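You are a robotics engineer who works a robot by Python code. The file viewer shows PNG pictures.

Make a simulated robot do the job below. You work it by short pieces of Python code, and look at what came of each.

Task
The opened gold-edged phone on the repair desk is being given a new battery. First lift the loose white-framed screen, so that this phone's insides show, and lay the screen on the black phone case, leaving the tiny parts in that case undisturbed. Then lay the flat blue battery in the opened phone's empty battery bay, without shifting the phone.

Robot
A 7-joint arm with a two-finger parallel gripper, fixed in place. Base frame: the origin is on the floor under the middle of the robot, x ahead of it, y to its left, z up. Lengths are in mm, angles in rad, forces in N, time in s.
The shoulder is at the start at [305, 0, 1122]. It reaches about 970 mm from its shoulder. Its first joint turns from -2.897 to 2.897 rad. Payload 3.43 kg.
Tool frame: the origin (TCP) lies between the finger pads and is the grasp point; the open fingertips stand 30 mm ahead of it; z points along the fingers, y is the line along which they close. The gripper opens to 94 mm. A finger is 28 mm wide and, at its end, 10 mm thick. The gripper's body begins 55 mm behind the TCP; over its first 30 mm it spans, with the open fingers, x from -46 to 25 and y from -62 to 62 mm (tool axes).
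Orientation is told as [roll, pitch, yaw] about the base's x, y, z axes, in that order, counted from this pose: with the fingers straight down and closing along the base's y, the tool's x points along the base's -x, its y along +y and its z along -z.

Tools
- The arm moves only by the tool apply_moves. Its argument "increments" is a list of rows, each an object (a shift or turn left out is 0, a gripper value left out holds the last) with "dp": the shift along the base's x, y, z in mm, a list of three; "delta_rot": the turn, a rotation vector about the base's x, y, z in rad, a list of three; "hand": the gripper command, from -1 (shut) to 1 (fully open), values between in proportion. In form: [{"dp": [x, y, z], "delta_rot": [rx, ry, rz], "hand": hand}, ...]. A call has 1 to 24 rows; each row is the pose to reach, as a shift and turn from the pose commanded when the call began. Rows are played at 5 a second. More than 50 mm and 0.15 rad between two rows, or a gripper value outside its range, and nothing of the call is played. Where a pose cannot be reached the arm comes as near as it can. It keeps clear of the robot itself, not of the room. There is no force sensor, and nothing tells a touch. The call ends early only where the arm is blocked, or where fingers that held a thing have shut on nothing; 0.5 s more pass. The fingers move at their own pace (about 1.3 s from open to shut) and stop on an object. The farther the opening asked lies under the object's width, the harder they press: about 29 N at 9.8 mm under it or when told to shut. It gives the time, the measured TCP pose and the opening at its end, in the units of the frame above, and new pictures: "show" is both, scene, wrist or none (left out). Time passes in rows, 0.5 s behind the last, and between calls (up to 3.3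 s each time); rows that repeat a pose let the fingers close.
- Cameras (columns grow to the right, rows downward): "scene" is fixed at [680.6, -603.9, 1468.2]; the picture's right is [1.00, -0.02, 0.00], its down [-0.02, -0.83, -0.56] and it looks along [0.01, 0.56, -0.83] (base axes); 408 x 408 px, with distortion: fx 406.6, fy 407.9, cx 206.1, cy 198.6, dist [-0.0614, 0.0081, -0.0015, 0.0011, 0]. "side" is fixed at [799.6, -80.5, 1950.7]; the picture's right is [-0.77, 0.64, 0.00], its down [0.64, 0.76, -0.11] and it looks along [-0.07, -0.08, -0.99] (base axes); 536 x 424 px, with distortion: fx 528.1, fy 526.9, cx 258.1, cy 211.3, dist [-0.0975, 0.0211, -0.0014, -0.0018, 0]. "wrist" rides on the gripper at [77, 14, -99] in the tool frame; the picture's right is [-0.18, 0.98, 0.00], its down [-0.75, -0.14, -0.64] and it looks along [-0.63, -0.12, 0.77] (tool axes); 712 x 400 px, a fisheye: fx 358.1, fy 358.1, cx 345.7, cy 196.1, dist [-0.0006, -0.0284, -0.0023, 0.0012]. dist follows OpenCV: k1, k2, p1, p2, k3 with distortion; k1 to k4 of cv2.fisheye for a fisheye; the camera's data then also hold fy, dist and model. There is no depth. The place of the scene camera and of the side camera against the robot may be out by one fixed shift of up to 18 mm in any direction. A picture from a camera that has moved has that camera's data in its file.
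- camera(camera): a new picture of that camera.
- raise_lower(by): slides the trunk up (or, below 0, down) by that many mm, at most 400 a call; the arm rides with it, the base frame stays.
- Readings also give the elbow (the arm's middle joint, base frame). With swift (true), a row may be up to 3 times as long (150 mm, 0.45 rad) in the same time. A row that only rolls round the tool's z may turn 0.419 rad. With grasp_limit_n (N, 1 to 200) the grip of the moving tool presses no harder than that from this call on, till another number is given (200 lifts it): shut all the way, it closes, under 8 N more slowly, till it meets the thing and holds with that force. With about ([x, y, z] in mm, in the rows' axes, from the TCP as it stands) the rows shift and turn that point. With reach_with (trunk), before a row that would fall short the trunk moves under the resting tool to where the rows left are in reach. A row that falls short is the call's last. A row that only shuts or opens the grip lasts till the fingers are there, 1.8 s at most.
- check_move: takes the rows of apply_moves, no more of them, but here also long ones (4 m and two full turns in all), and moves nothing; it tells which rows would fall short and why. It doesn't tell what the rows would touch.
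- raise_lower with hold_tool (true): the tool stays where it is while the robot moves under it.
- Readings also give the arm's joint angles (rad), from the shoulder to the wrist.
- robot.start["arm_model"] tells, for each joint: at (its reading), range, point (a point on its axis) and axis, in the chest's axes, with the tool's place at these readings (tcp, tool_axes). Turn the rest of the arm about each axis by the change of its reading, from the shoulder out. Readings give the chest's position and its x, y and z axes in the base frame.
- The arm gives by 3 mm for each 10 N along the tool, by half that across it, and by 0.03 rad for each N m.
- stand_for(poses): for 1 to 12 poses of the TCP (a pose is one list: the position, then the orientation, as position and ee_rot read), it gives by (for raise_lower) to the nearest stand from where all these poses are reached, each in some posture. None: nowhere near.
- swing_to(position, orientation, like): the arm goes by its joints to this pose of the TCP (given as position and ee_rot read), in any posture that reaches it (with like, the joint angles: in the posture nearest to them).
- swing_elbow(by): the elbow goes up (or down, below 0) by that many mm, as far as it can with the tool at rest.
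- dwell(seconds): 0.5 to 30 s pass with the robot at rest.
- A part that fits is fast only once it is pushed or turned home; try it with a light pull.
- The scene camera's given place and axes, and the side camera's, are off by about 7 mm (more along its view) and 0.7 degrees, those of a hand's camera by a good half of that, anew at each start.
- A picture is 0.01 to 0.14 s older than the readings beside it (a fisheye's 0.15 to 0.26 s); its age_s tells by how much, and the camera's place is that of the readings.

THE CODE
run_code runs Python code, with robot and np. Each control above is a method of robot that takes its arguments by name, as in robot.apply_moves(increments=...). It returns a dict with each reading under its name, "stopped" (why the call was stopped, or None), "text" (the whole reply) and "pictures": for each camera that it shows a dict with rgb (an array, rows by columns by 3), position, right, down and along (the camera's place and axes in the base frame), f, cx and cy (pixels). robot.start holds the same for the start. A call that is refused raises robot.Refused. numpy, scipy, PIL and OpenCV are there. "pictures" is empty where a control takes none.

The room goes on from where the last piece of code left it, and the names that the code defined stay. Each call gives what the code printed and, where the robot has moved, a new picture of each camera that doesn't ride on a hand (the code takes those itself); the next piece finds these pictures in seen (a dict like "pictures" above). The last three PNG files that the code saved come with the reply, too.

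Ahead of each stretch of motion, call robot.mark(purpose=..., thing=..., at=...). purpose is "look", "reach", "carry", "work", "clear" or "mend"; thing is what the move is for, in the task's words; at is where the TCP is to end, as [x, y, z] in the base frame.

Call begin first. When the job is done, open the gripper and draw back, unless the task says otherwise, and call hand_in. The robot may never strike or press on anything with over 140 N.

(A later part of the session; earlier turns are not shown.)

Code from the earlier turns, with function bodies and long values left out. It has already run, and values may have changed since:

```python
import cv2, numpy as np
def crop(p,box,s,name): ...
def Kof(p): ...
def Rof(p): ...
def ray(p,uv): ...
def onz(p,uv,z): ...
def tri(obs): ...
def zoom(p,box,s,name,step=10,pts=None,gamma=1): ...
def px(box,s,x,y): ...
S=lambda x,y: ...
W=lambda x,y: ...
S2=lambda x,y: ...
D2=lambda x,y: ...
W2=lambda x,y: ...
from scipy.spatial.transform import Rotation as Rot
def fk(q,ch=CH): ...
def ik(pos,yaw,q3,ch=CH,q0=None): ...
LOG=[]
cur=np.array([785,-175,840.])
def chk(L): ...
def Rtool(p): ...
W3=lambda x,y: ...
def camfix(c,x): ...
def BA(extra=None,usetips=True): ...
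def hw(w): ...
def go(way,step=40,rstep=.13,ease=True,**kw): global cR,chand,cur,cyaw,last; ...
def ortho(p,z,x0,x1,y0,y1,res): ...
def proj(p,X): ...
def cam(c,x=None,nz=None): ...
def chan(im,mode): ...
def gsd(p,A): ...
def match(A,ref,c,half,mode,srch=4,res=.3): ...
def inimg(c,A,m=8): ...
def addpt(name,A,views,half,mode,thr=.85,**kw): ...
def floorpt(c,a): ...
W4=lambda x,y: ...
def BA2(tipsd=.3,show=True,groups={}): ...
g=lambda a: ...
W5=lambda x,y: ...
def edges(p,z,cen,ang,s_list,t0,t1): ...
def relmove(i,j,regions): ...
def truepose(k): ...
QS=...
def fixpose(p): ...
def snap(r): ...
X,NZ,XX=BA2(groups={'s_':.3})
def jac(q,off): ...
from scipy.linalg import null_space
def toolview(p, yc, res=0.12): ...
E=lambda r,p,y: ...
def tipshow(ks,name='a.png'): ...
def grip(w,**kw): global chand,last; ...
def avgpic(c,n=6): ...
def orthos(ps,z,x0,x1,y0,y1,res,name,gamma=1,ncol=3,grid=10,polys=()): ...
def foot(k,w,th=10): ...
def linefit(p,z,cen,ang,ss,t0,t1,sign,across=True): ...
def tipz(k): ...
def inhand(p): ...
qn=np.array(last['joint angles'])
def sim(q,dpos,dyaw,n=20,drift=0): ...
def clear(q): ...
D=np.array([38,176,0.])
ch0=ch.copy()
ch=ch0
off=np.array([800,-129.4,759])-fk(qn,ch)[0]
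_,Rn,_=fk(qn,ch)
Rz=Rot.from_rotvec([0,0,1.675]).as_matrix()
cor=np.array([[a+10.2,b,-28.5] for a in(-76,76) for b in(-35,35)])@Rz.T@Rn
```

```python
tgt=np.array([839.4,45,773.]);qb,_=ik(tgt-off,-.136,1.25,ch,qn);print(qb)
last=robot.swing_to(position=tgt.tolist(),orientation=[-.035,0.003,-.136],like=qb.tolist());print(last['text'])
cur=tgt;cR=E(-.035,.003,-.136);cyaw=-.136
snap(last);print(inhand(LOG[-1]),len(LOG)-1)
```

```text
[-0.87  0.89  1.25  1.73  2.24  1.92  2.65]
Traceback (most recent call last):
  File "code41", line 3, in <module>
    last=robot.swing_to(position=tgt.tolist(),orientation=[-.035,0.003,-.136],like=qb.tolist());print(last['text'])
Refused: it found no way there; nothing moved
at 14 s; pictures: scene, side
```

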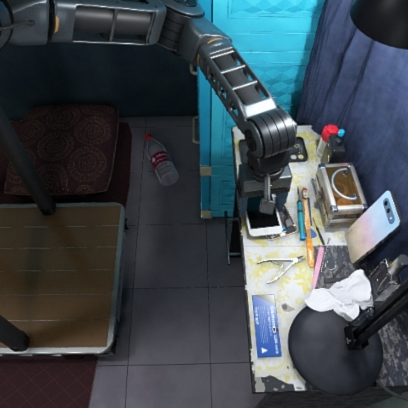

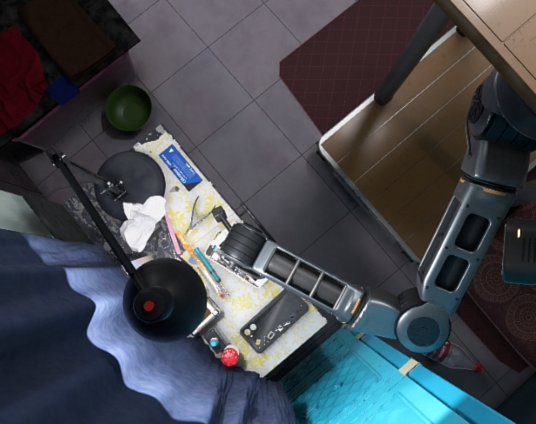

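```python
for s,sy in((.15,.15),(.2,.4),(.3,.3),(.3,.6)):
    qm=sim(qn,D*s+[0,0,10],-1.81*sy,drift=.06);print(s,sy,qm,*clear(qm),np.linalg.norm(fk(qm,ch)[2][3][:2]-[670,288]))
    for q3 in(1.35,1.28):
        qa,_=ik(fk(qm,ch)[0],1.671-1.81*sy,q3,ch,qm);qb=sim(qa,D*(1-s)+[0,0,-16],-1.81*(1-sy),drift=.12);print('   ',q3,qa[5].round(2),fk(qa,ch)[2][3],'->',qb,*clear(qb))
```

```text
0.15 0.15 [-0.7   1.27  1.69  1.85  1.92  1.51  0.56] [625.21 214.32 999.61] 34.22725836569309 86.22478075086269
    1.35 1.9 [586.45 165.04 883.66] -> [-0.94  1.21  1.64  1.72  1.94  1.56  2.48] [559.49 278.44 977.71] 49.4998304713341
    1.28 1.96 [578.56 151.64 866.23] -> [-0.94  1.16  1.59  1.72  1.99  1.61  2.5 ] [554.56 273.2  960.25] 55.70953708417126
0.2 0.4 [-0.71  1.32  1.73  1.84  1.87  1.45  1.03] [ 625.51  222.72 1016.51] 30.806164188634195 78.99562303174055
    1.35 1.9 [583.03 170.33 883.4 ] -> [-0.94  1.15  1.59  1.72  1.99  1.62  2.5 ] [554.42 272.19 958.35] 56.38791354913744
    1.28 1.95 [575.38 156.75 865.97] -> [-0.94  1.09  1.53  1.72  2.04  1.67  2.53] [549.44 264.9  939.98] 63.89878309117294
0.3 0.3 [-0.75  1.3   1.72  1.84  1.89  1.47  0.88] [ 616.58  232.86 1011.98] 35.98367203739542 76.77366242950039
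    1.35 1.9 [577.48 179.77 884.  ] -> [-0.94  1.17  1.6   1.72  1.97  1.6   2.49] [556.26 274.38 964.91] 53.91868086663782
    1.28 1.95 [570.33 165.98 866.57] -> [-0.94  1.12  1.55  1.72  2.02  1.65  2.52] [551.34 267.88 947.02] 60.897992728542704
0.3 0.6 [-0.74  1.35  1.76  1.83  1.82  1.41  1.43] [ 621.46  234.09 1029.76] 30.613750972417122 72.54294542610259
    1.35 1.89 [576.97 180.26 883.79] -> [-0.94  1.1   1.54  1.72  2.03  1.67  2.53] [550.23 265.45 941.84] 63.07544117423061
    1.28 1.95 [569.83 166.45 866.36] -> [-0.93  1.04  1.48  1.72  2.09  1.73  2.56] [545.3  256.34 923.06] 71.74520656245704
at 14 s; pictures: none, as the robot has not moved
```

```python
last=robot.swing_elbow(by=-115);print(last['text'])
qn=np.array(last['joint angles']);ch=np.array(last['chest position'])
for s in(.5,.75,1):
    qb=sim(qn,D*s+[0,0,8],-1.81*s,drift=.15*s);print(s,qb,*clear(qb))
p=robot.camera(camera='wrist')['pictures']['wrist'];print(inhand(p))
```

```text
clock: 15.3
position: [801.3, -130.2, 759.0]
ee_rot: [-0.033, 0.009, 1.676]
gripper_width: 70.7
joint angles: [-0.602, 0.834, 1.302, 1.833, 2.297, 1.918, 0.487]
elbow: [575.8, 144.8, 856.3]
trunk travel left (down, up): [-237.0, 253.0]
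chest position: [307.8, -2.9, 1122.5]
chest axes: [[1.0, 0.0002, -0.0035], [-0.0002, 1.0, 0.0026], [0.0035, -0.0026, 1.0]]
0.5 [-0.82  1.03  1.47  1.82  2.07  1.74  1.45] [571.31 226.31 918.41] 82.28841578026669
0.75 [-0.89  1.13  1.54  1.77  1.97  1.65  1.96] [564.52 257.69 949.49] 64.24114107040107
1 [-0.94  1.21  1.6   1.72  1.89  1.58  2.49] [557.92 281.23 979.22] 46.929947467899034
(array([31.13, -4.88,  0.09]), array([-31.28,  -2.98,   0.08]), array([48.74, 12.88,  0.07]))
at 15 s; pictures: scene, side
```

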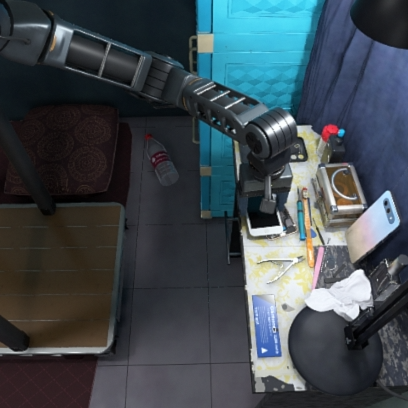

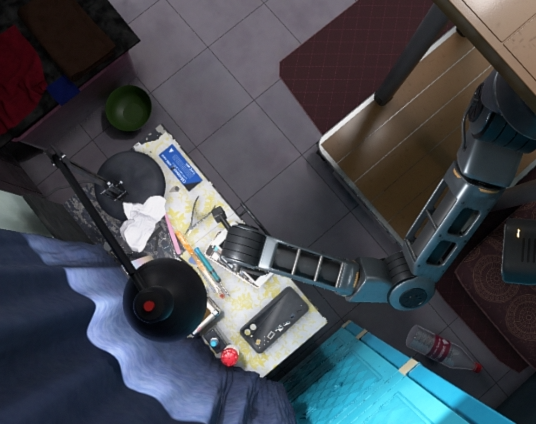

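```python
def smooth(n,k=.25):
    t=(np.arange(n)+.5)/n;v=np.minimum(1,np.minimum(t,1-t)/k);return np.cumsum(v)/v.sum()
a=cur.copy();b=np.array([836,8,768.]);way=[]
ss=smooth(18,.2)
for i,s in enumerate(ss):
    pos=a+(b-a)*s;pos[2]=a[2]+(b[2]-a[2])*min(1,(i+1)/3);y=1.671+(-.06-1.671)*s
    way.append((pos,E(-.035,.003,y),None))
    c=pos[:2]+np.array([[np.cos(y),-np.sin(y)],[np.sin(y),np.cos(y)]])@[87,-36]
    if i%3==2: print(pos,c)
qb=sim(qn,b-a,-1.73,drift=.13);print(qb,*clear(qb))
go(way,rstep=.15,step=50)
snap(last);print(inhand(LOG[-1]),len(LOG)-1)
qn=np.array(last['joint angles']);ch=np.array(last['chest position']);print(clear(qn),clear(sim(qn,[3,38,-14],-.08,drift=.05)))
```

```text
[ 804.21 -117.69  768.  ] [844.48 -32.58]
[811.37 -89.38 768.  ] [878.79 -23.65]
[818.6 -60.8 768. ] [904.83 -23.  ]
[825.83 -32.22 768.  ] [919.85 -27.17]
[832.99  -3.91 768.  ] [922.87 -31.96]
[836.   8. 768.] [920.68 -33.15]
[-0.88  1.19  1.58  1.74  1.91  1.61  2.34] [572.18 262.79 970.31] 54.21722043348387
clock: 19.3
position: [836.1, 8.3, 767.8]
ee_rot: [-0.035, 0.007, -0.058]
gripper_width: 70.7
joint angles: [-0.867, 1.009, 1.408, 1.744, 2.08, 1.777, 2.429]
elbow: [558.0, 237.7, 914.2]
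joints allow a turn about the tool's z of: [0.0, -5.585]
trunk travel left (down, up): [-237.0, 253.0]
chest position: [307.8, -2.7, 1123.0]
chest axes: [[1.0, 0.0001, -0.0035], [0.0, 1.0, 0.0023], [0.0035, -0.0023, 1.0]]
(array([31.13, -3.54,  0.08]), array([-31.25,  -4.24,   0.08]), array([48.75, 13.31,  0.06])) 14
(array([556.85, 237.03, 912.49]), np.float64(81.60730506164487)) (array([543.46, 257.72, 921.41]), np.float64(70.30970220892542))
at 19 s; pictures: scene, side, w.png
```

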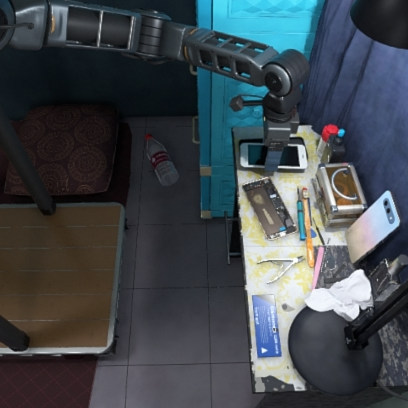

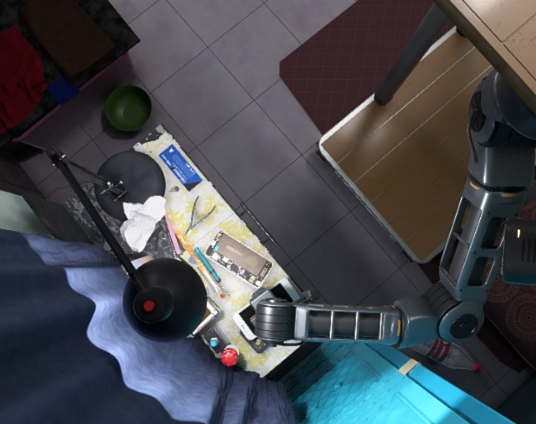

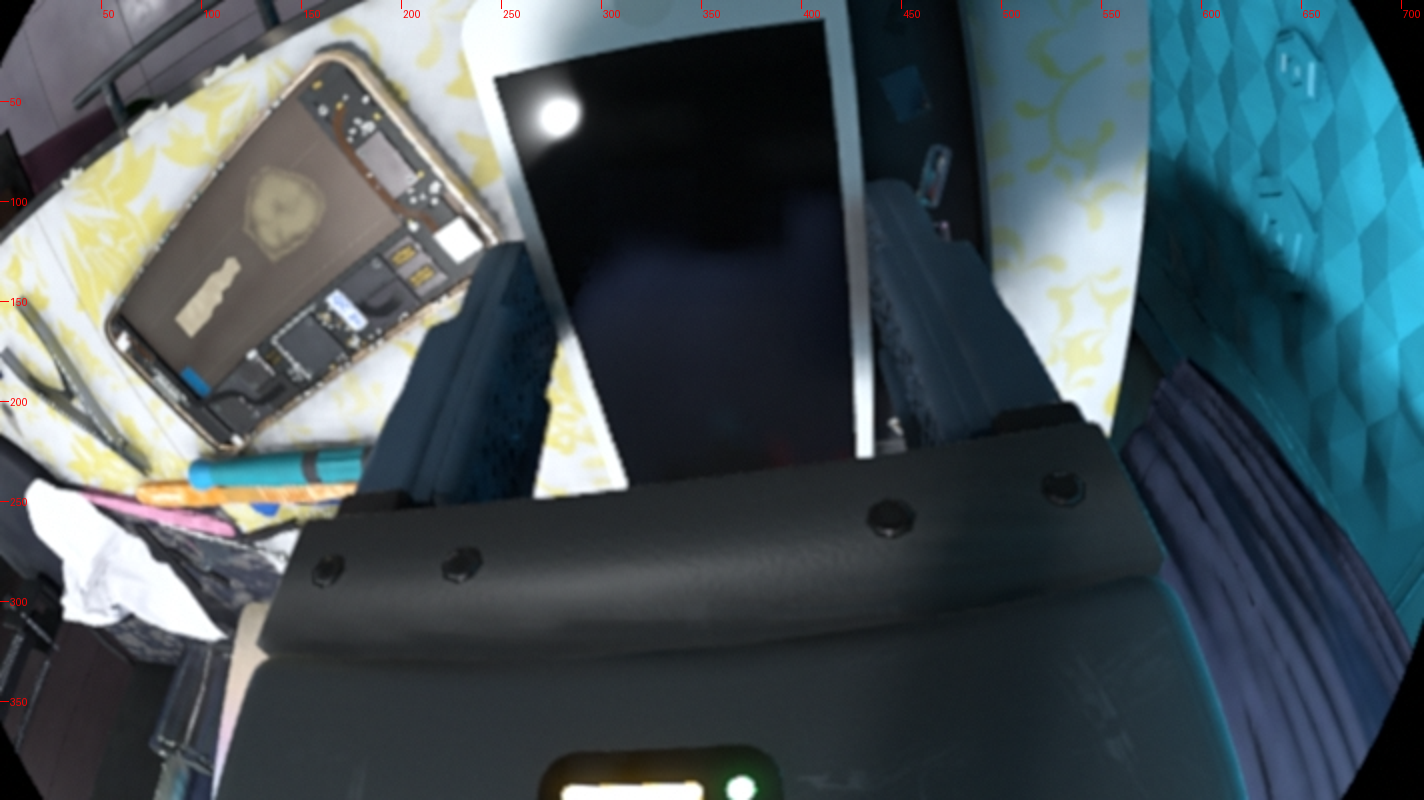

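```python
SEEN1={k:dict(v) for k,v in seen.items()}
for c in('scene','side'): SEEN1[c]['rgb']=avgpic(c,4)
def sub(c,p):
    q=cam(c);q['rgb']=p['rgb'];return q
for u in [(215,20),(232,75),(245,100),(284,205),(280,232),(185,195),(160,208),(60,120),(85,75),(30,135),(55,200),(80,215),(530,45),(528,75),(550,100),(525,145),(540,170),(520,180),(130,45)]:
    A=onz(cam(14),u,X[23])[0];print(u,A,addpt('_d14%d_%d'%u,A,[14,1,2,0,'side','scene'],6,'y',thr=.85))
X,NZ2,XX=BA2(groups={'s_':.3},show=False);print(XX['s_farL'],XX['b_farL'],XX['b_nearR'])
NZ.update(NZ2)
print(truepose(14))
orthos([cam(c) for c in('scene','side',14)],724,750,945,20,100,.2,'a.png',gamma=.5,ncol=1)
chk([[839.4,46.4,762,-.136],[839.4,46.4,752,-.136],[839.4,46.4,790,-.136],[810,-170,820,1.75]]);
```

```text
(215, 20) [775.93 -40.81 716.19] ['side', 14]
(232, 75) [804.28 -43.02 716.19] ['side', 14]
(245, 100) [818.62 -41.69 716.19] None
(284, 205) [887.84 -45.72 716.19] ['side', 'scene', 1]
(280, 232) [909.2  -56.53 716.19] ['scene', 'side']
(185, 195) [ 866.9  -106.07  716.19] [1, 'side', 'scene', 14]
(160, 208) [ 872.94 -131.83  716.19] ['scene', 14]
(60, 120) [ 788.16 -172.1   716.19] None
(85, 75) [ 771.47 -130.01  716.19] ['side', 'scene', 1]
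(30, 135) [ 785.27 -216.26  716.19] ['side', 'scene', 14]
(55, 200) [ 843.64 -238.46  716.19] [0, 'side', 'scene', 14]
(80, 215) [ 863.7  -219.06  716.19] [1, 0, 'side', 'scene', 14]
(530, 45) [817.28  97.34 716.19] [0, 'side', 'scene', 14]
(528, 75) [832.78  95.89 716.19] [0, 'side', 'scene', 14]
(550, 100) [848.1  109.03 716.19] ['side', 'scene', 0]
(525, 145) [873.87  95.22 716.19] [0, 'side', 'scene', 14]
(540, 170) [893.11 106.34 716.19] [0, 'side', 'scene', 14]
(520, 180) [898.1   93.65 716.19] ['side', 'scene', 0]
(130, 45) [769.47 -90.31 716.19] ['scene', 1]
cost 88.54020627949143 389
wrist [-0.71 -1.26 -4.07] [0.35 0.31 0.47] [10.68  1.29  0.17] tipw,tipz,desk [ -0.7    0.03 717.15] [0.21 0.3  0.63]
0 [-0.1   0.48 -0.26] [-2.33 -2.12  0.02]
1 [ 0.32  0.12 -0.56] [-0.24 -0.08 -0.07]
2 [-0.29 -0.57 -0.07] [-1.09  2.98 -2.93]
3 [ 0.44 -0.1   0.56] [-0.01  1.47  1.18]
4 [ 0.12 -0.49  0.36] [ 0.63 -1.09  0.35]
14 [-0.47  0.54 -0.01] [-0.22 -0.72  2.09]
[765.31 -64.29 724.9 ] [ 767.45 -320.19  719.4 ] [ 810.   -435.7   719.19]
(array([835.62,   8.92, 767.77]), array([-36.71,   6.87, -56.21]))
[[839.4, 46.4, 762, -0.136], [839.4, 46.4, 752, -0.136], [839.4, 46.4, 790, -0.136], [810, -170, 820, 1.75]] 
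   every row is in reach
at 19 s; pictures: scene, side, a.png
```

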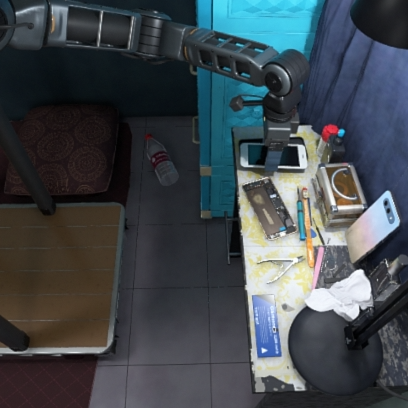

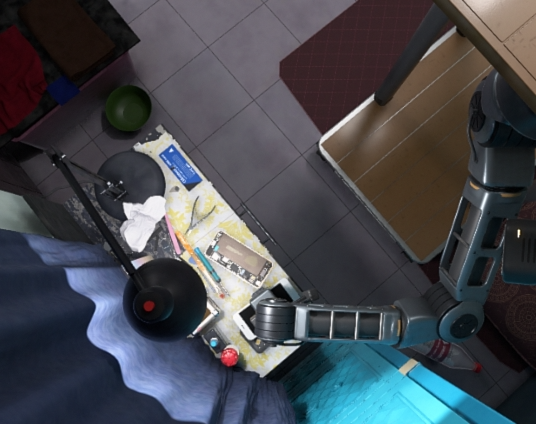

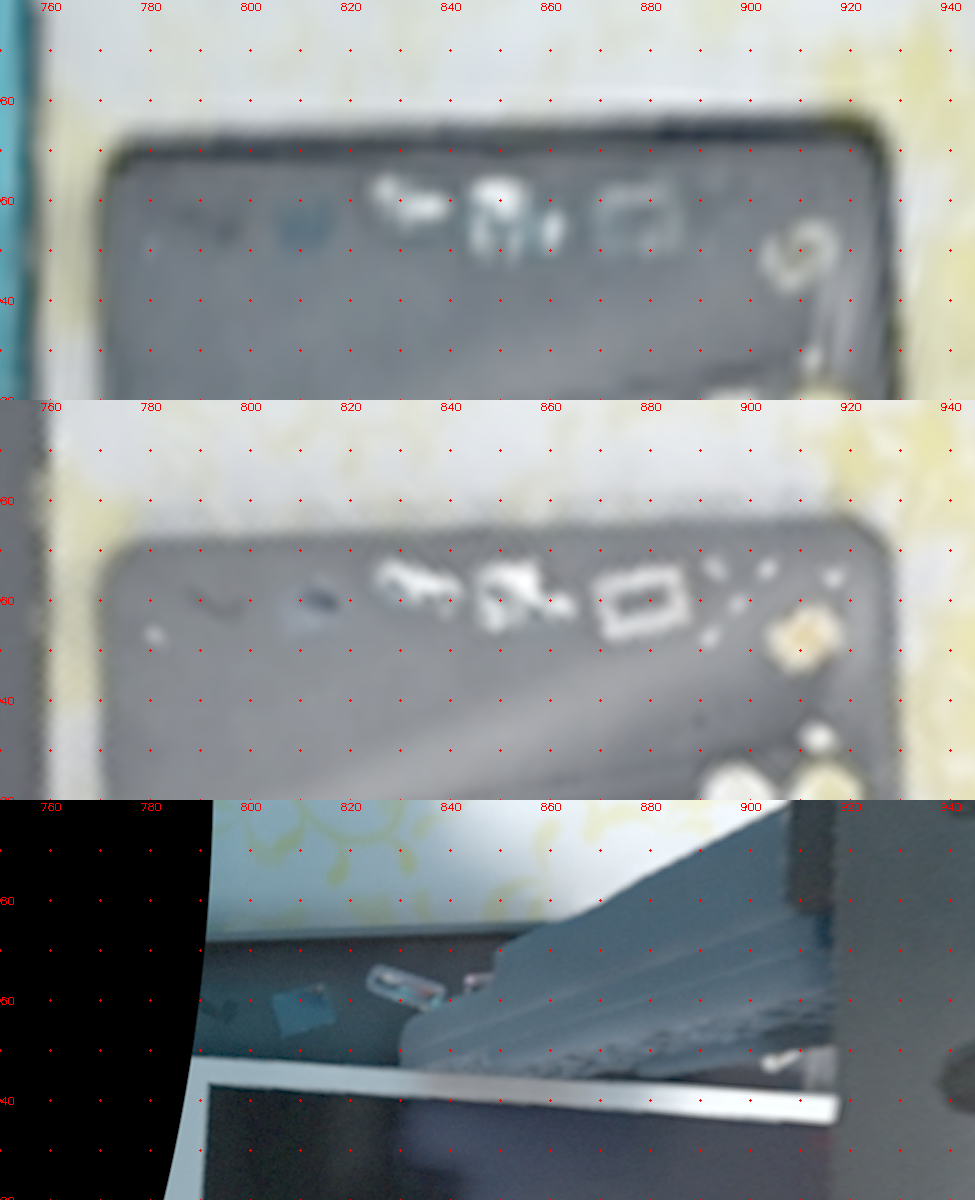

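```python
def edge2(p,z,cen,ang,s0,s1,t0,hw_,gam=1,across=True):
    e=np.array([np.cos(ang),np.sin(ang),0]);n=np.array([-np.sin(ang),np.cos(ang),0])
    if not across: e,n=n,e
    ts=np.arange(t0-hw_,t0+hw_,.1);ss=np.arange(s0,s1,.5)
    pts=np.array([cen[0],cen[1],z])+ss[:,None,None]*e+ts[None,:,None]*n
    uv=proj(p,pts).astype(np.float32).reshape(len(ss),len(ts),2)
    v=cv2.remap(((p['rgb']/255.)**gam).astype(np.float32),uv[...,0],uv[...,1],cv2.INTER_CUBIC)[...,1].mean(0)
    lo,hi=v[:8].mean(),v[-8:].mean();v=(v-lo)/(hi-lo);i=np.argmax(v>.5)
    return round(float(ts[i-1]+.1*(.5-v[i-1])/(v[i]-v[i-1])),2)
sc=np.mean([XX[k] for k in('s_farL','s_farR','s_nearL','s_nearR')],0)
for gam in(1,2.2):
    print('gam',gam)
    for c in('scene','side',1): print(' display len',c,edge2(cam(c),sc[2],sc,1.679,12,26,58.8,5,gam,False)-edge2(cam(c),sc[2],sc,1.679,12,26,-58.8,5,gam,False))
    for c in('scene','side',0,14):
        h=2.5 if c==14 else 5
        print(' far',c,[edge2(cam(c),z,(849.5,38.5),.036,-52,-5,36-(z-724)*(.8 if c in('scene',0) else .25),h,gam) for z in(723,725,727)],'near',[edge2(cam(c),z,(849.5,38.5),.036,-30,20,-37,5,gam) for z in(717.2,)] if c!=14 else '', 'ends',[edge2(cam(c),724,(849.5,38.5),.036,0,25,t,4,gam,False) for t in(-79,79)] if c!=14 else '')
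print([edge2(cam('side'),724,(849.5,38.5),.036,a,a+30,36,4) for a in(-65,-15,35)])
```

```text
gam 1
 display len scene 117.15
 display len side 117.47
 display len 1 117.74000000000001
 far scene [38.52, 36.74, 34.97] near [-36.17] ends [-80.56, 80.74]
 far side [36.97, 36.72, 36.48] near [-37.33] ends [-80.09, 80.92]
 far 0 [38.37, 36.84, 35.31] near [-35.99] ends [-82.0, 80.74]
 far 14 [36.32, 35.82, 35.35] near  ends 
gam 2.2
 display len scene 118.75
 display len side 118.89
 display len 1 118.57
 far scene [39.22, 37.48, 35.74] near [-36.94] ends [-80.9, 81.07]
 far side [37.34, 37.07, 36.81] near [-37.72] ends [-80.43, 81.13]
 far 0 [39.06, 37.51, 35.97] near [-36.61] ends [-82.07, 81.28]
 far 14 [37.41, 36.85, 36.29] near  ends 
[36.81, 36.73, 36.63]
at 19 s; pictures: none, as the robot has not moved
```

```python
o=E(-.035,.001,-.136)
go([([837,18,767],E(-.035,.002,-.08),None),([838.7,36,765],E(-.035,.001,-.12),None),([839.6,45,762],o,None),([839.6,45,758.5],o,None),([839.6,45,756],o,None)])
snap(last);print(inhand(LOG[-1]),len(LOG)-1)
REG3=[((150,35,240,130),722),((510,10,570,190),717.15),((20,90,70,150),717.15)]
relmove(14,15,REG3);tipz(15)
orthos([cam(15)],725.5,770,930,-20,100,.15,'a.png',gamma=.6,ncol=1,polys=foot(15,70.7))
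```

```text
clock: 20.6
position: [839.9, 45.8, 757.9]
ee_rot: [-0.037, 0.004, -0.132]
gripper_width: 70.6
joint angles: [-0.925, 0.99, 1.403, 1.707, 2.105, 1.765, 2.599]
elbow: [541.6, 249.7, 906.2]
joints allow a turn about the tool's z of: [0.0, -5.76]
trunk travel left (down, up): [-237.0, 253.0]
chest position: [309.4, -2.1, 1123.2]
chest axes: [[1.0, 0.0001, -0.0035], [-0.0001, 1.0, 0.0023], [0.0035, -0.0023, 1.0]]
(array([31.15, -3.33,  0.09]), array([-31.24,  -4.21,   0.07]), array([48.76, 12.88,  0.05])) 15
n 28 med 0.3923528540650594 corr [-0.67  1.16  2.46] [-0.52 -3.85 -5.01]
14 [835.62   8.92 767.77] [-36.71   6.87 -56.21]
15 [839.34  47.48 760.31] [ -29.88    1.38 -133.29]
15 tips [array([834.5 ,  11.63, 731.38]), array([843.87,  81.57, 729.27])]
at 21 s; pictures: scene, side, w.png, a.png
```

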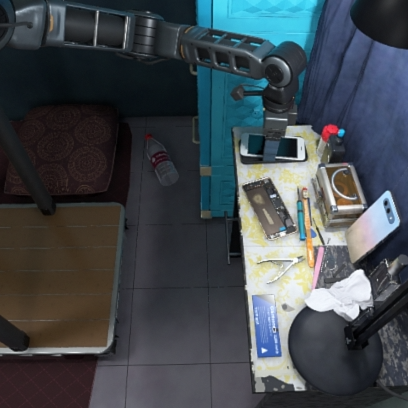

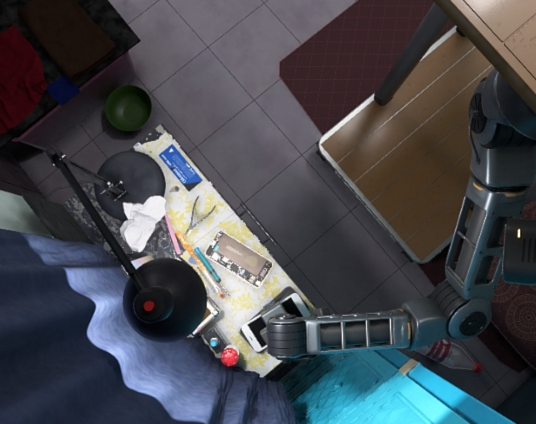

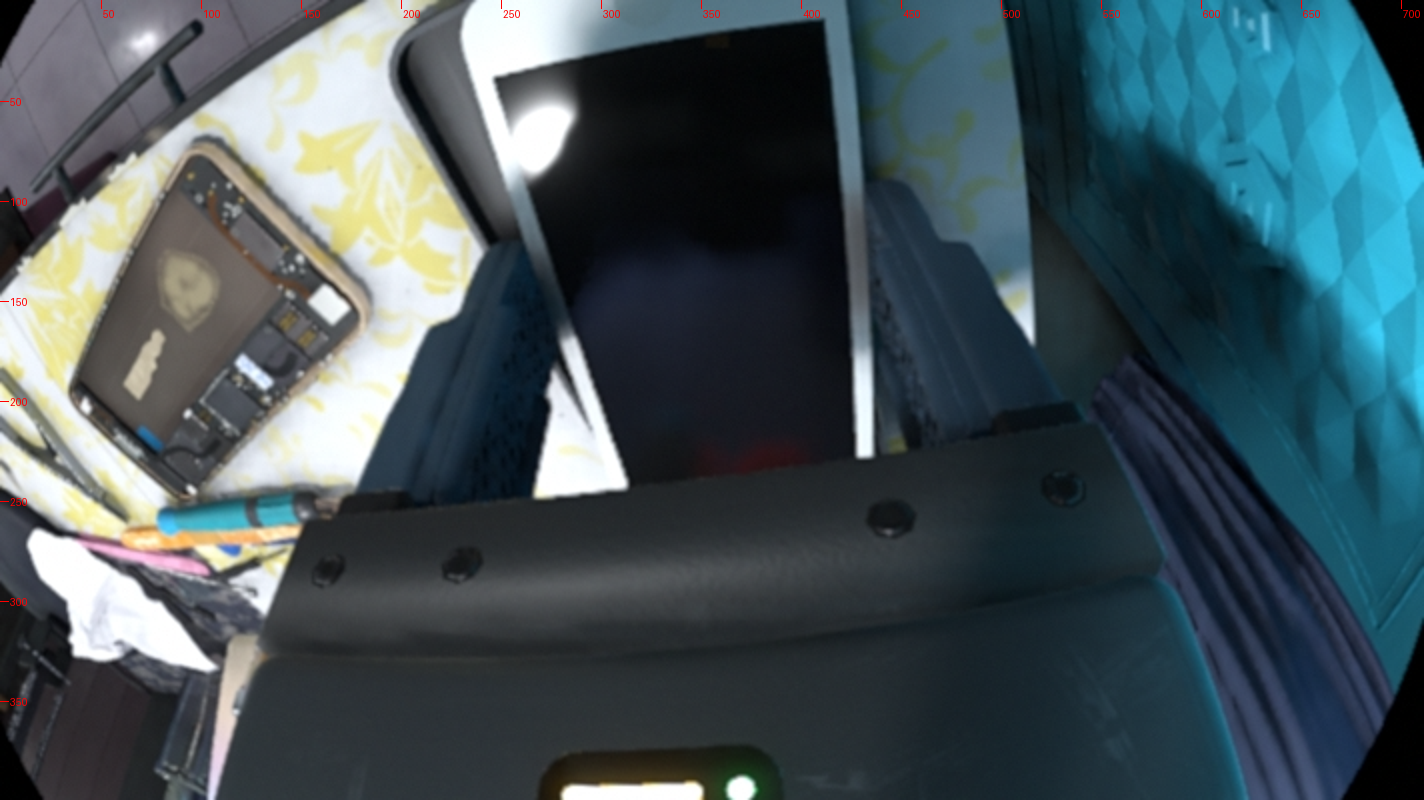

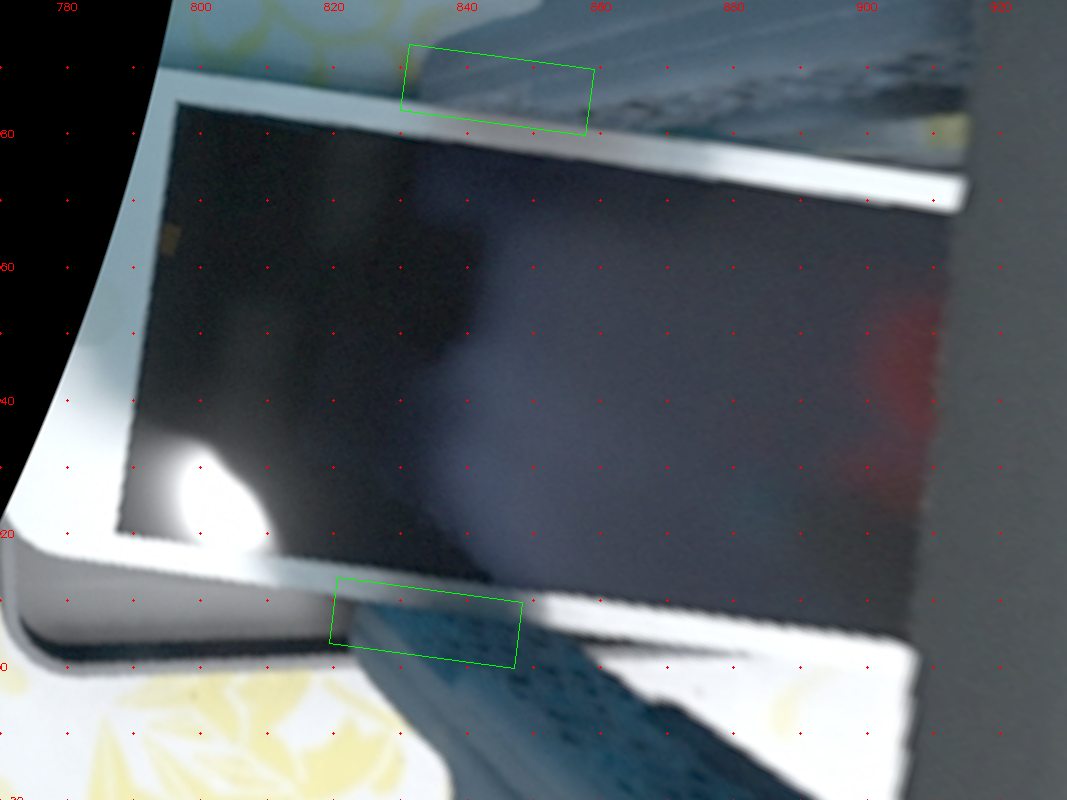

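```python
NZ.pop(15)
for u in [(165,75),(190,100),(205,125),(225,135),(150,35),(170,20),(205,165),(130,225),(25,145),(20,175),(70,235),(455,50),(470,75),(480,105),(490,30),(500,140),(280,230),(180,195)]:
    A=onz(cam(15),u,X[23])[0];print(u,addpt('_d15%d_%d'%u,A,[15,14,1,2,0,'side','scene'],6,'y',thr=.87),end=';')
X,NZ2,XX=BA2(groups={'s_':.3},show=False);NZ.update(NZ2);print(XX['s_farL'],XX['b_farL'],XX['b_nearR'])
print(truepose(15));tipz(15);tipz(4)
print('near edge',[edge2(cam(15),z,(849.5,38.5),.036,-62,-30,-36.5,1.6,2.2) for z in(725,726,727,728)],edge2(cam('side'),720,(849.5,38.5),.036,-62,-30,-36.5,5,1))
orthos([cam(15)],727,760,940,-20,100,.15,'a.png',gamma=.6,ncol=1,polys=foot(15,70.7))
zoom(seen['scene'],(225,120,325,185),12,'b.png',gamma=.7)
```

```text
(165, 75) [1, 2, 0, 'side', 'scene', 15];(190, 100) [1, 2, 0, 'side', 'scene', 15];(205, 125) [2, 0, 'side', 'scene', 15];(225, 135) [0, 'side', 'scene', 15];(150, 35) [1, 2, 0, 'side', 'scene', 15];(170, 20) [0, 'side', 'scene', 15];(205, 165) [2, 'side', 'scene', 1];(130, 225) [14, 'side', 'scene', 15];(25, 145) [14, 15];(20, 175) [14, 1, 0, 'side', 'scene', 15];(70, 235) [14, 'side', 'scene', 15];(455, 50) [14, 'side', 15];(470, 75) [14, 'side', 15];(480, 105) [14, 0, 'side', 'scene', 15];(490, 30) [14, 'side', 15];(500, 140) ['side', 'scene', 14];(280, 230) ['scene', 'side'];(180, 195) [1, 'side', 'scene', 15];cost 116.65577740266224 501
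wrist [-0.81 -1.15 -4.2 ] [0.33 0.27 0.47] [9.63 2.03 0.12] tipw,tipz,desk [ -0.68   0.03 717.17] [0.21 0.3  0.59]
0 [ 0.01  0.57 -0.38] [-1.52 -1.81  0.17]
1 [ 0.25  0.15 -0.62] [-0.63 -0.03 -0.34]
2 [-0.31 -0.7  -0.14] [-1.35  2.69 -3.18]
3 [ 0.41 -0.23  0.49] [-0.31  1.37  0.93]
4 [ 0.08 -0.64  0.29] [ 0.4  -1.23  0.11]
14 [-0.35  0.03 -0.38] [ 0.05 -0.92  3.83]
15 [-0.06  0.97  1.17] [-0.2  -0.55 -0.35]
[765.29 -64.69 724.96] [ 767.46 -320.4   719.4 ] [ 810.01 -435.85  719.12]
(array([839.84,  46.85, 759.06]), array([ -35.38,    2.13, -131.92]))
15 tips [array([835.  ,  10.84, 730.32]), array([844.28,  80.78, 727.83])]
4 tips [array([ 839.04, -114.63,  723.94]), array([ 761.88, -122.82,  723.9 ])]
near edge [-36.82, -37.02, -37.03, -36.69] -37.89
at 21 s; pictures: a.png, b.png
```

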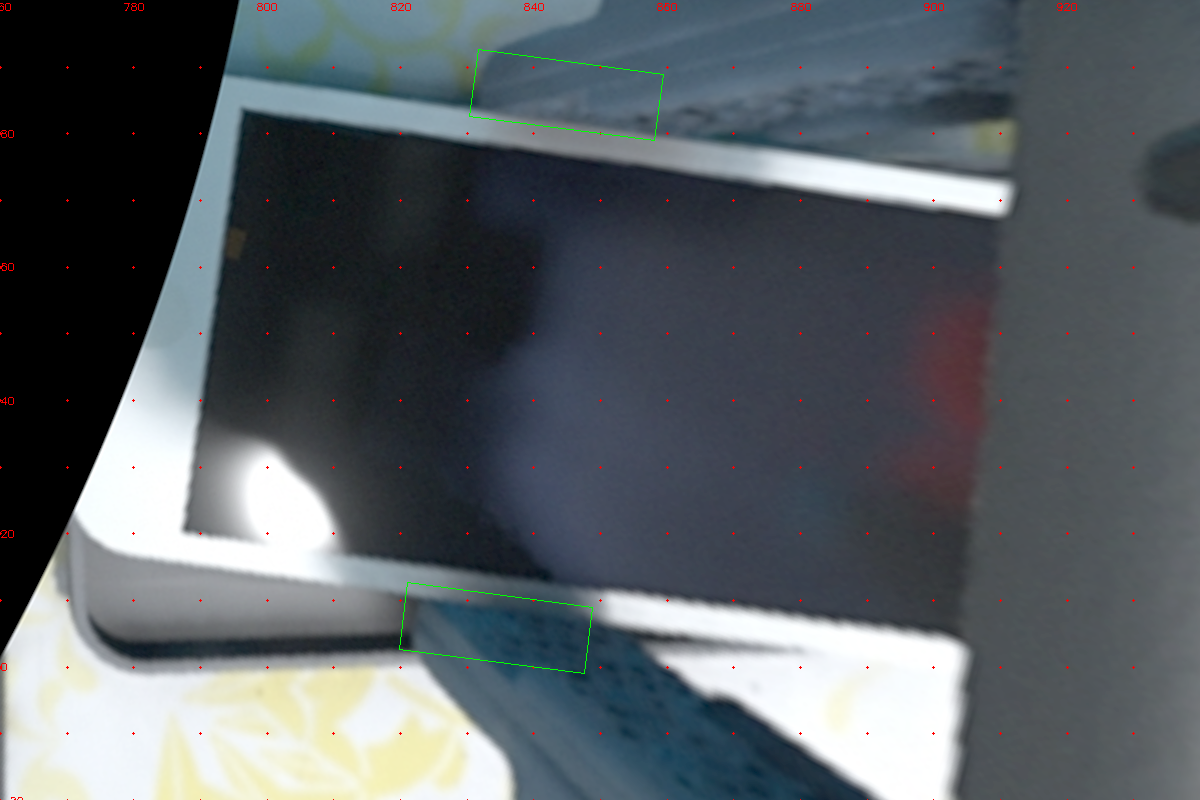

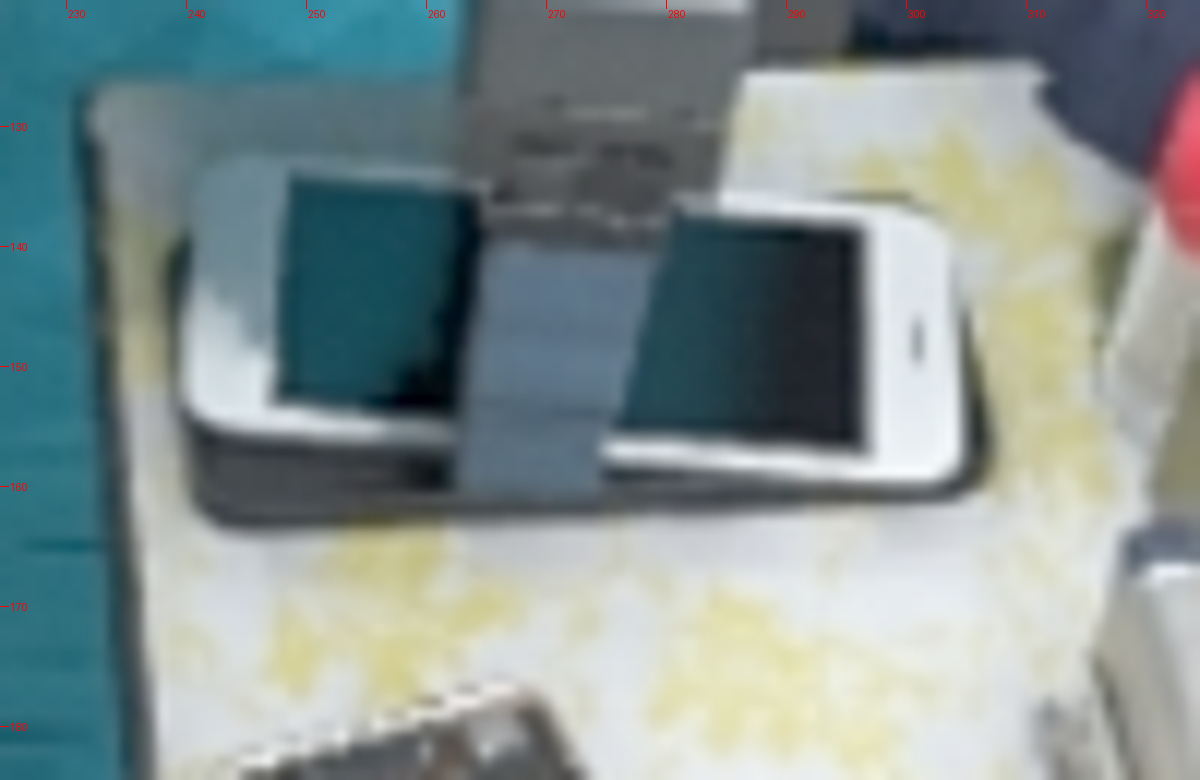

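```python
go([([839.6,45,759],o,None),([839.6,44,759],o,None)])
robot.mark(purpose='clear',thing='white-framed screen',at=[838,42,785])
grip(79)
snap(last);print(inhand(LOG[-1]),len(LOG)-1)
```

```text
clock: 21.3
position: [839.8, 44.0, 759.0]
ee_rot: [-0.035, 0.002, -0.133]
gripper_width: 70.7
joint angles: [-0.918, 0.974, 1.381, 1.714, 2.121, 1.787, 2.602]
elbow: [540.3, 246.3, 902.0]
joints allow a turn about the tool's z of: [0.0, -5.76]
trunk travel left (down, up): [-237.0, 253.0]
chest position: [309.4, -2.2, 1122.7]
chest axes: [[1.0, 0.0, -0.0035], [0.0, 1.0, 0.0023], [0.0035, -0.0023, 1.0]]
clock: 22.1
position: [839.2, 43.5, 758.7]
ee_rot: [-0.034, 0.004, -0.134]
gripper_width: 78.9
joint angles: [-0.918, 0.974, 1.382, 1.712, 2.121, 1.787, 2.604]
elbow: [540.3, 246.3, 902.0]
joints allow a turn about the tool's z of: [0.0, -5.76]
trunk travel left (down, up): [-237.0, 253.0]
chest position: [309.4, -2.2, 1122.8]
chest axes: [[1.0, 0.0, -0.0035], [0.0, 1.0, 0.0023], [0.0035, -0.0023, 1.0]]
(array([30.53, -2.96,  0.09]), array([-30.97,  -2.4 ,   0.09]), array([49.12, 10.5 ,  0.04])) 16
at 22 s; pictures: scene, side, w.png
```

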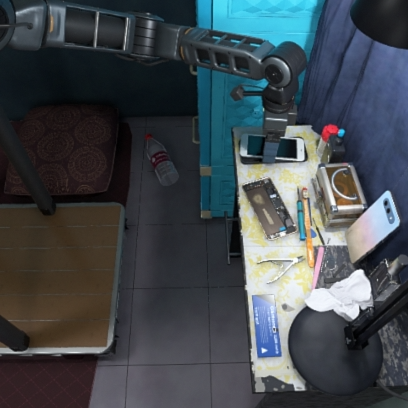

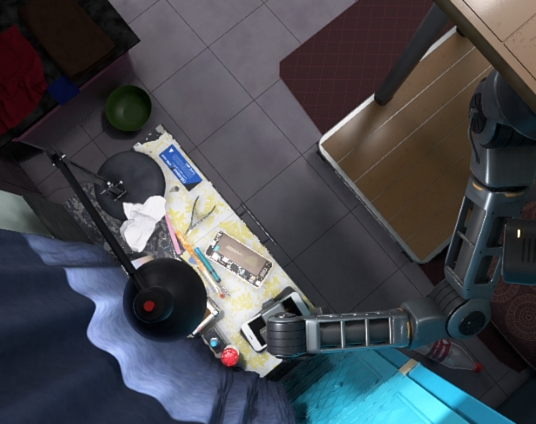

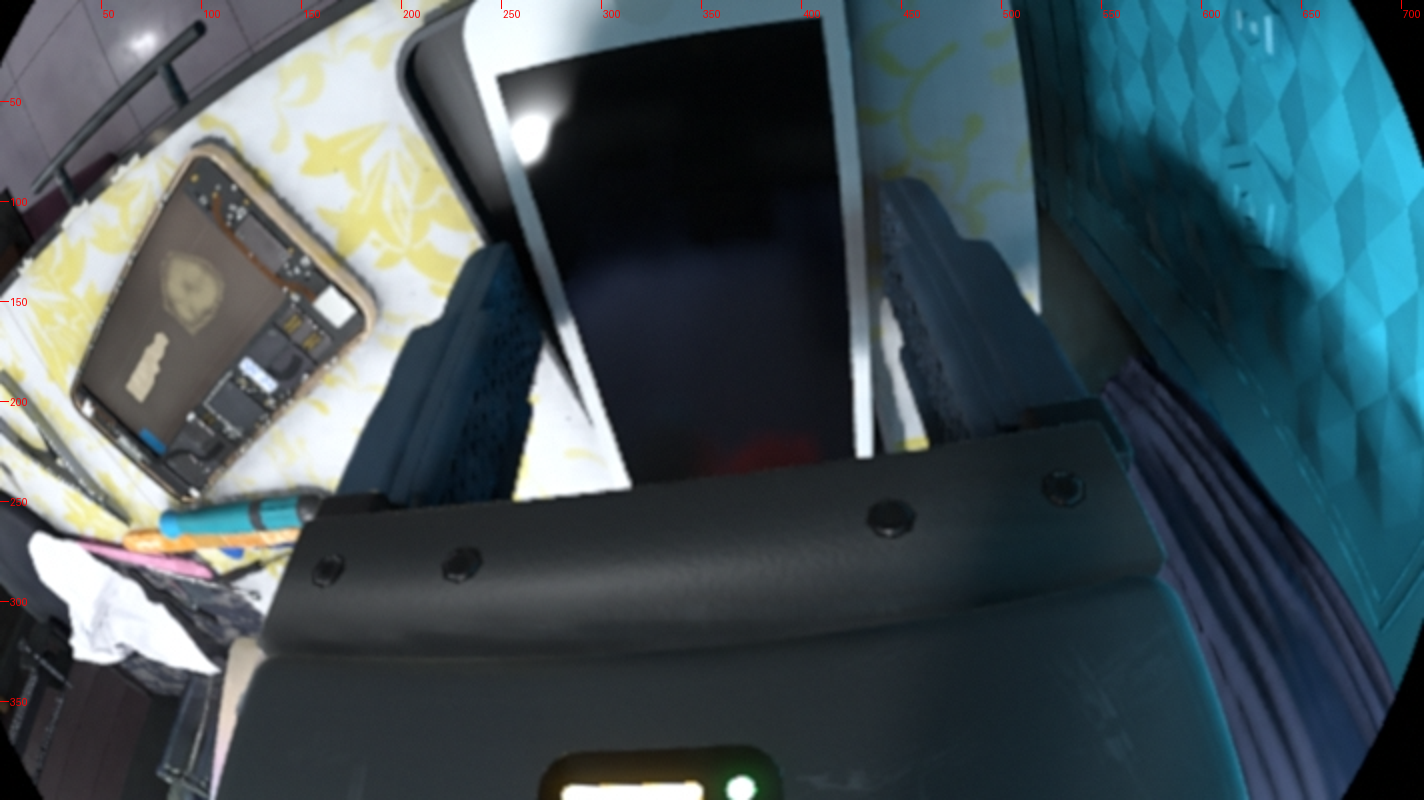

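```python
go([([839.6,44,765],o,None),([839,42,778],o,None)])
robot.mark(purpose='reach',thing='flat blue battery',at=[788.7,-378,750])
a=cur.copy();b=np.array([816,-155,800.]);way=[]
for i,s in enumerate(smooth(15,.2)):
    pos=a+(b-a)*s;way.append((pos,E(-.035*(1-s),0,-.136+(1.571+.136)*s),54 if i>=3 else None))
go(way,rstep=.15,step=50)
snap(last);print(len(LOG)-1)
zoom(LOG[-1],(200,0,500,250),4,'a.png',gamma=.8)
```

```text
clock: 23.0
position: [839.9, 43.4, 778.8]
ee_rot: [-0.034, 0.004, -0.134]
gripper_width: 78.9
joint angles: [-0.911, 1.0, 1.363, 1.733, 2.091, 1.813, 2.583]
elbow: [548.8, 252.0, 910.1]
joints allow a turn about the tool's z of: [0.0, -5.76]
trunk travel left (down, up): [-237.0, 253.0]
chest position: [309.4, -2.2, 1122.7]
chest axes: [[1.0, 0.0, -0.0035], [0.0, 1.0, 0.0023], [0.0035, -0.0023, 1.0]]
clock: 26.4
position: [816.4, -154.0, 801.6]
ee_rot: [0.002, -0.003, 1.573]
gripper_width: 54.8
joint angles: [-0.552, 1.182, 1.504, 1.772, 1.944, 1.705, 0.389]
elbow: [645.3, 164.5, 970.3]
joints allow a turn about the tool's z of: [2.618, -3.491]
trunk travel left (down, up): [-237.0, 253.0]
chest position: [309.5, -2.4, 1123.5]
chest axes: [[1.0, 0.0001, -0.0036], [-0.0001, 1.0, 0.0025], [0.0036, -0.0025, 1.0]]
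17
at 26 s; pictures: scene, side, w.png, a.png
```

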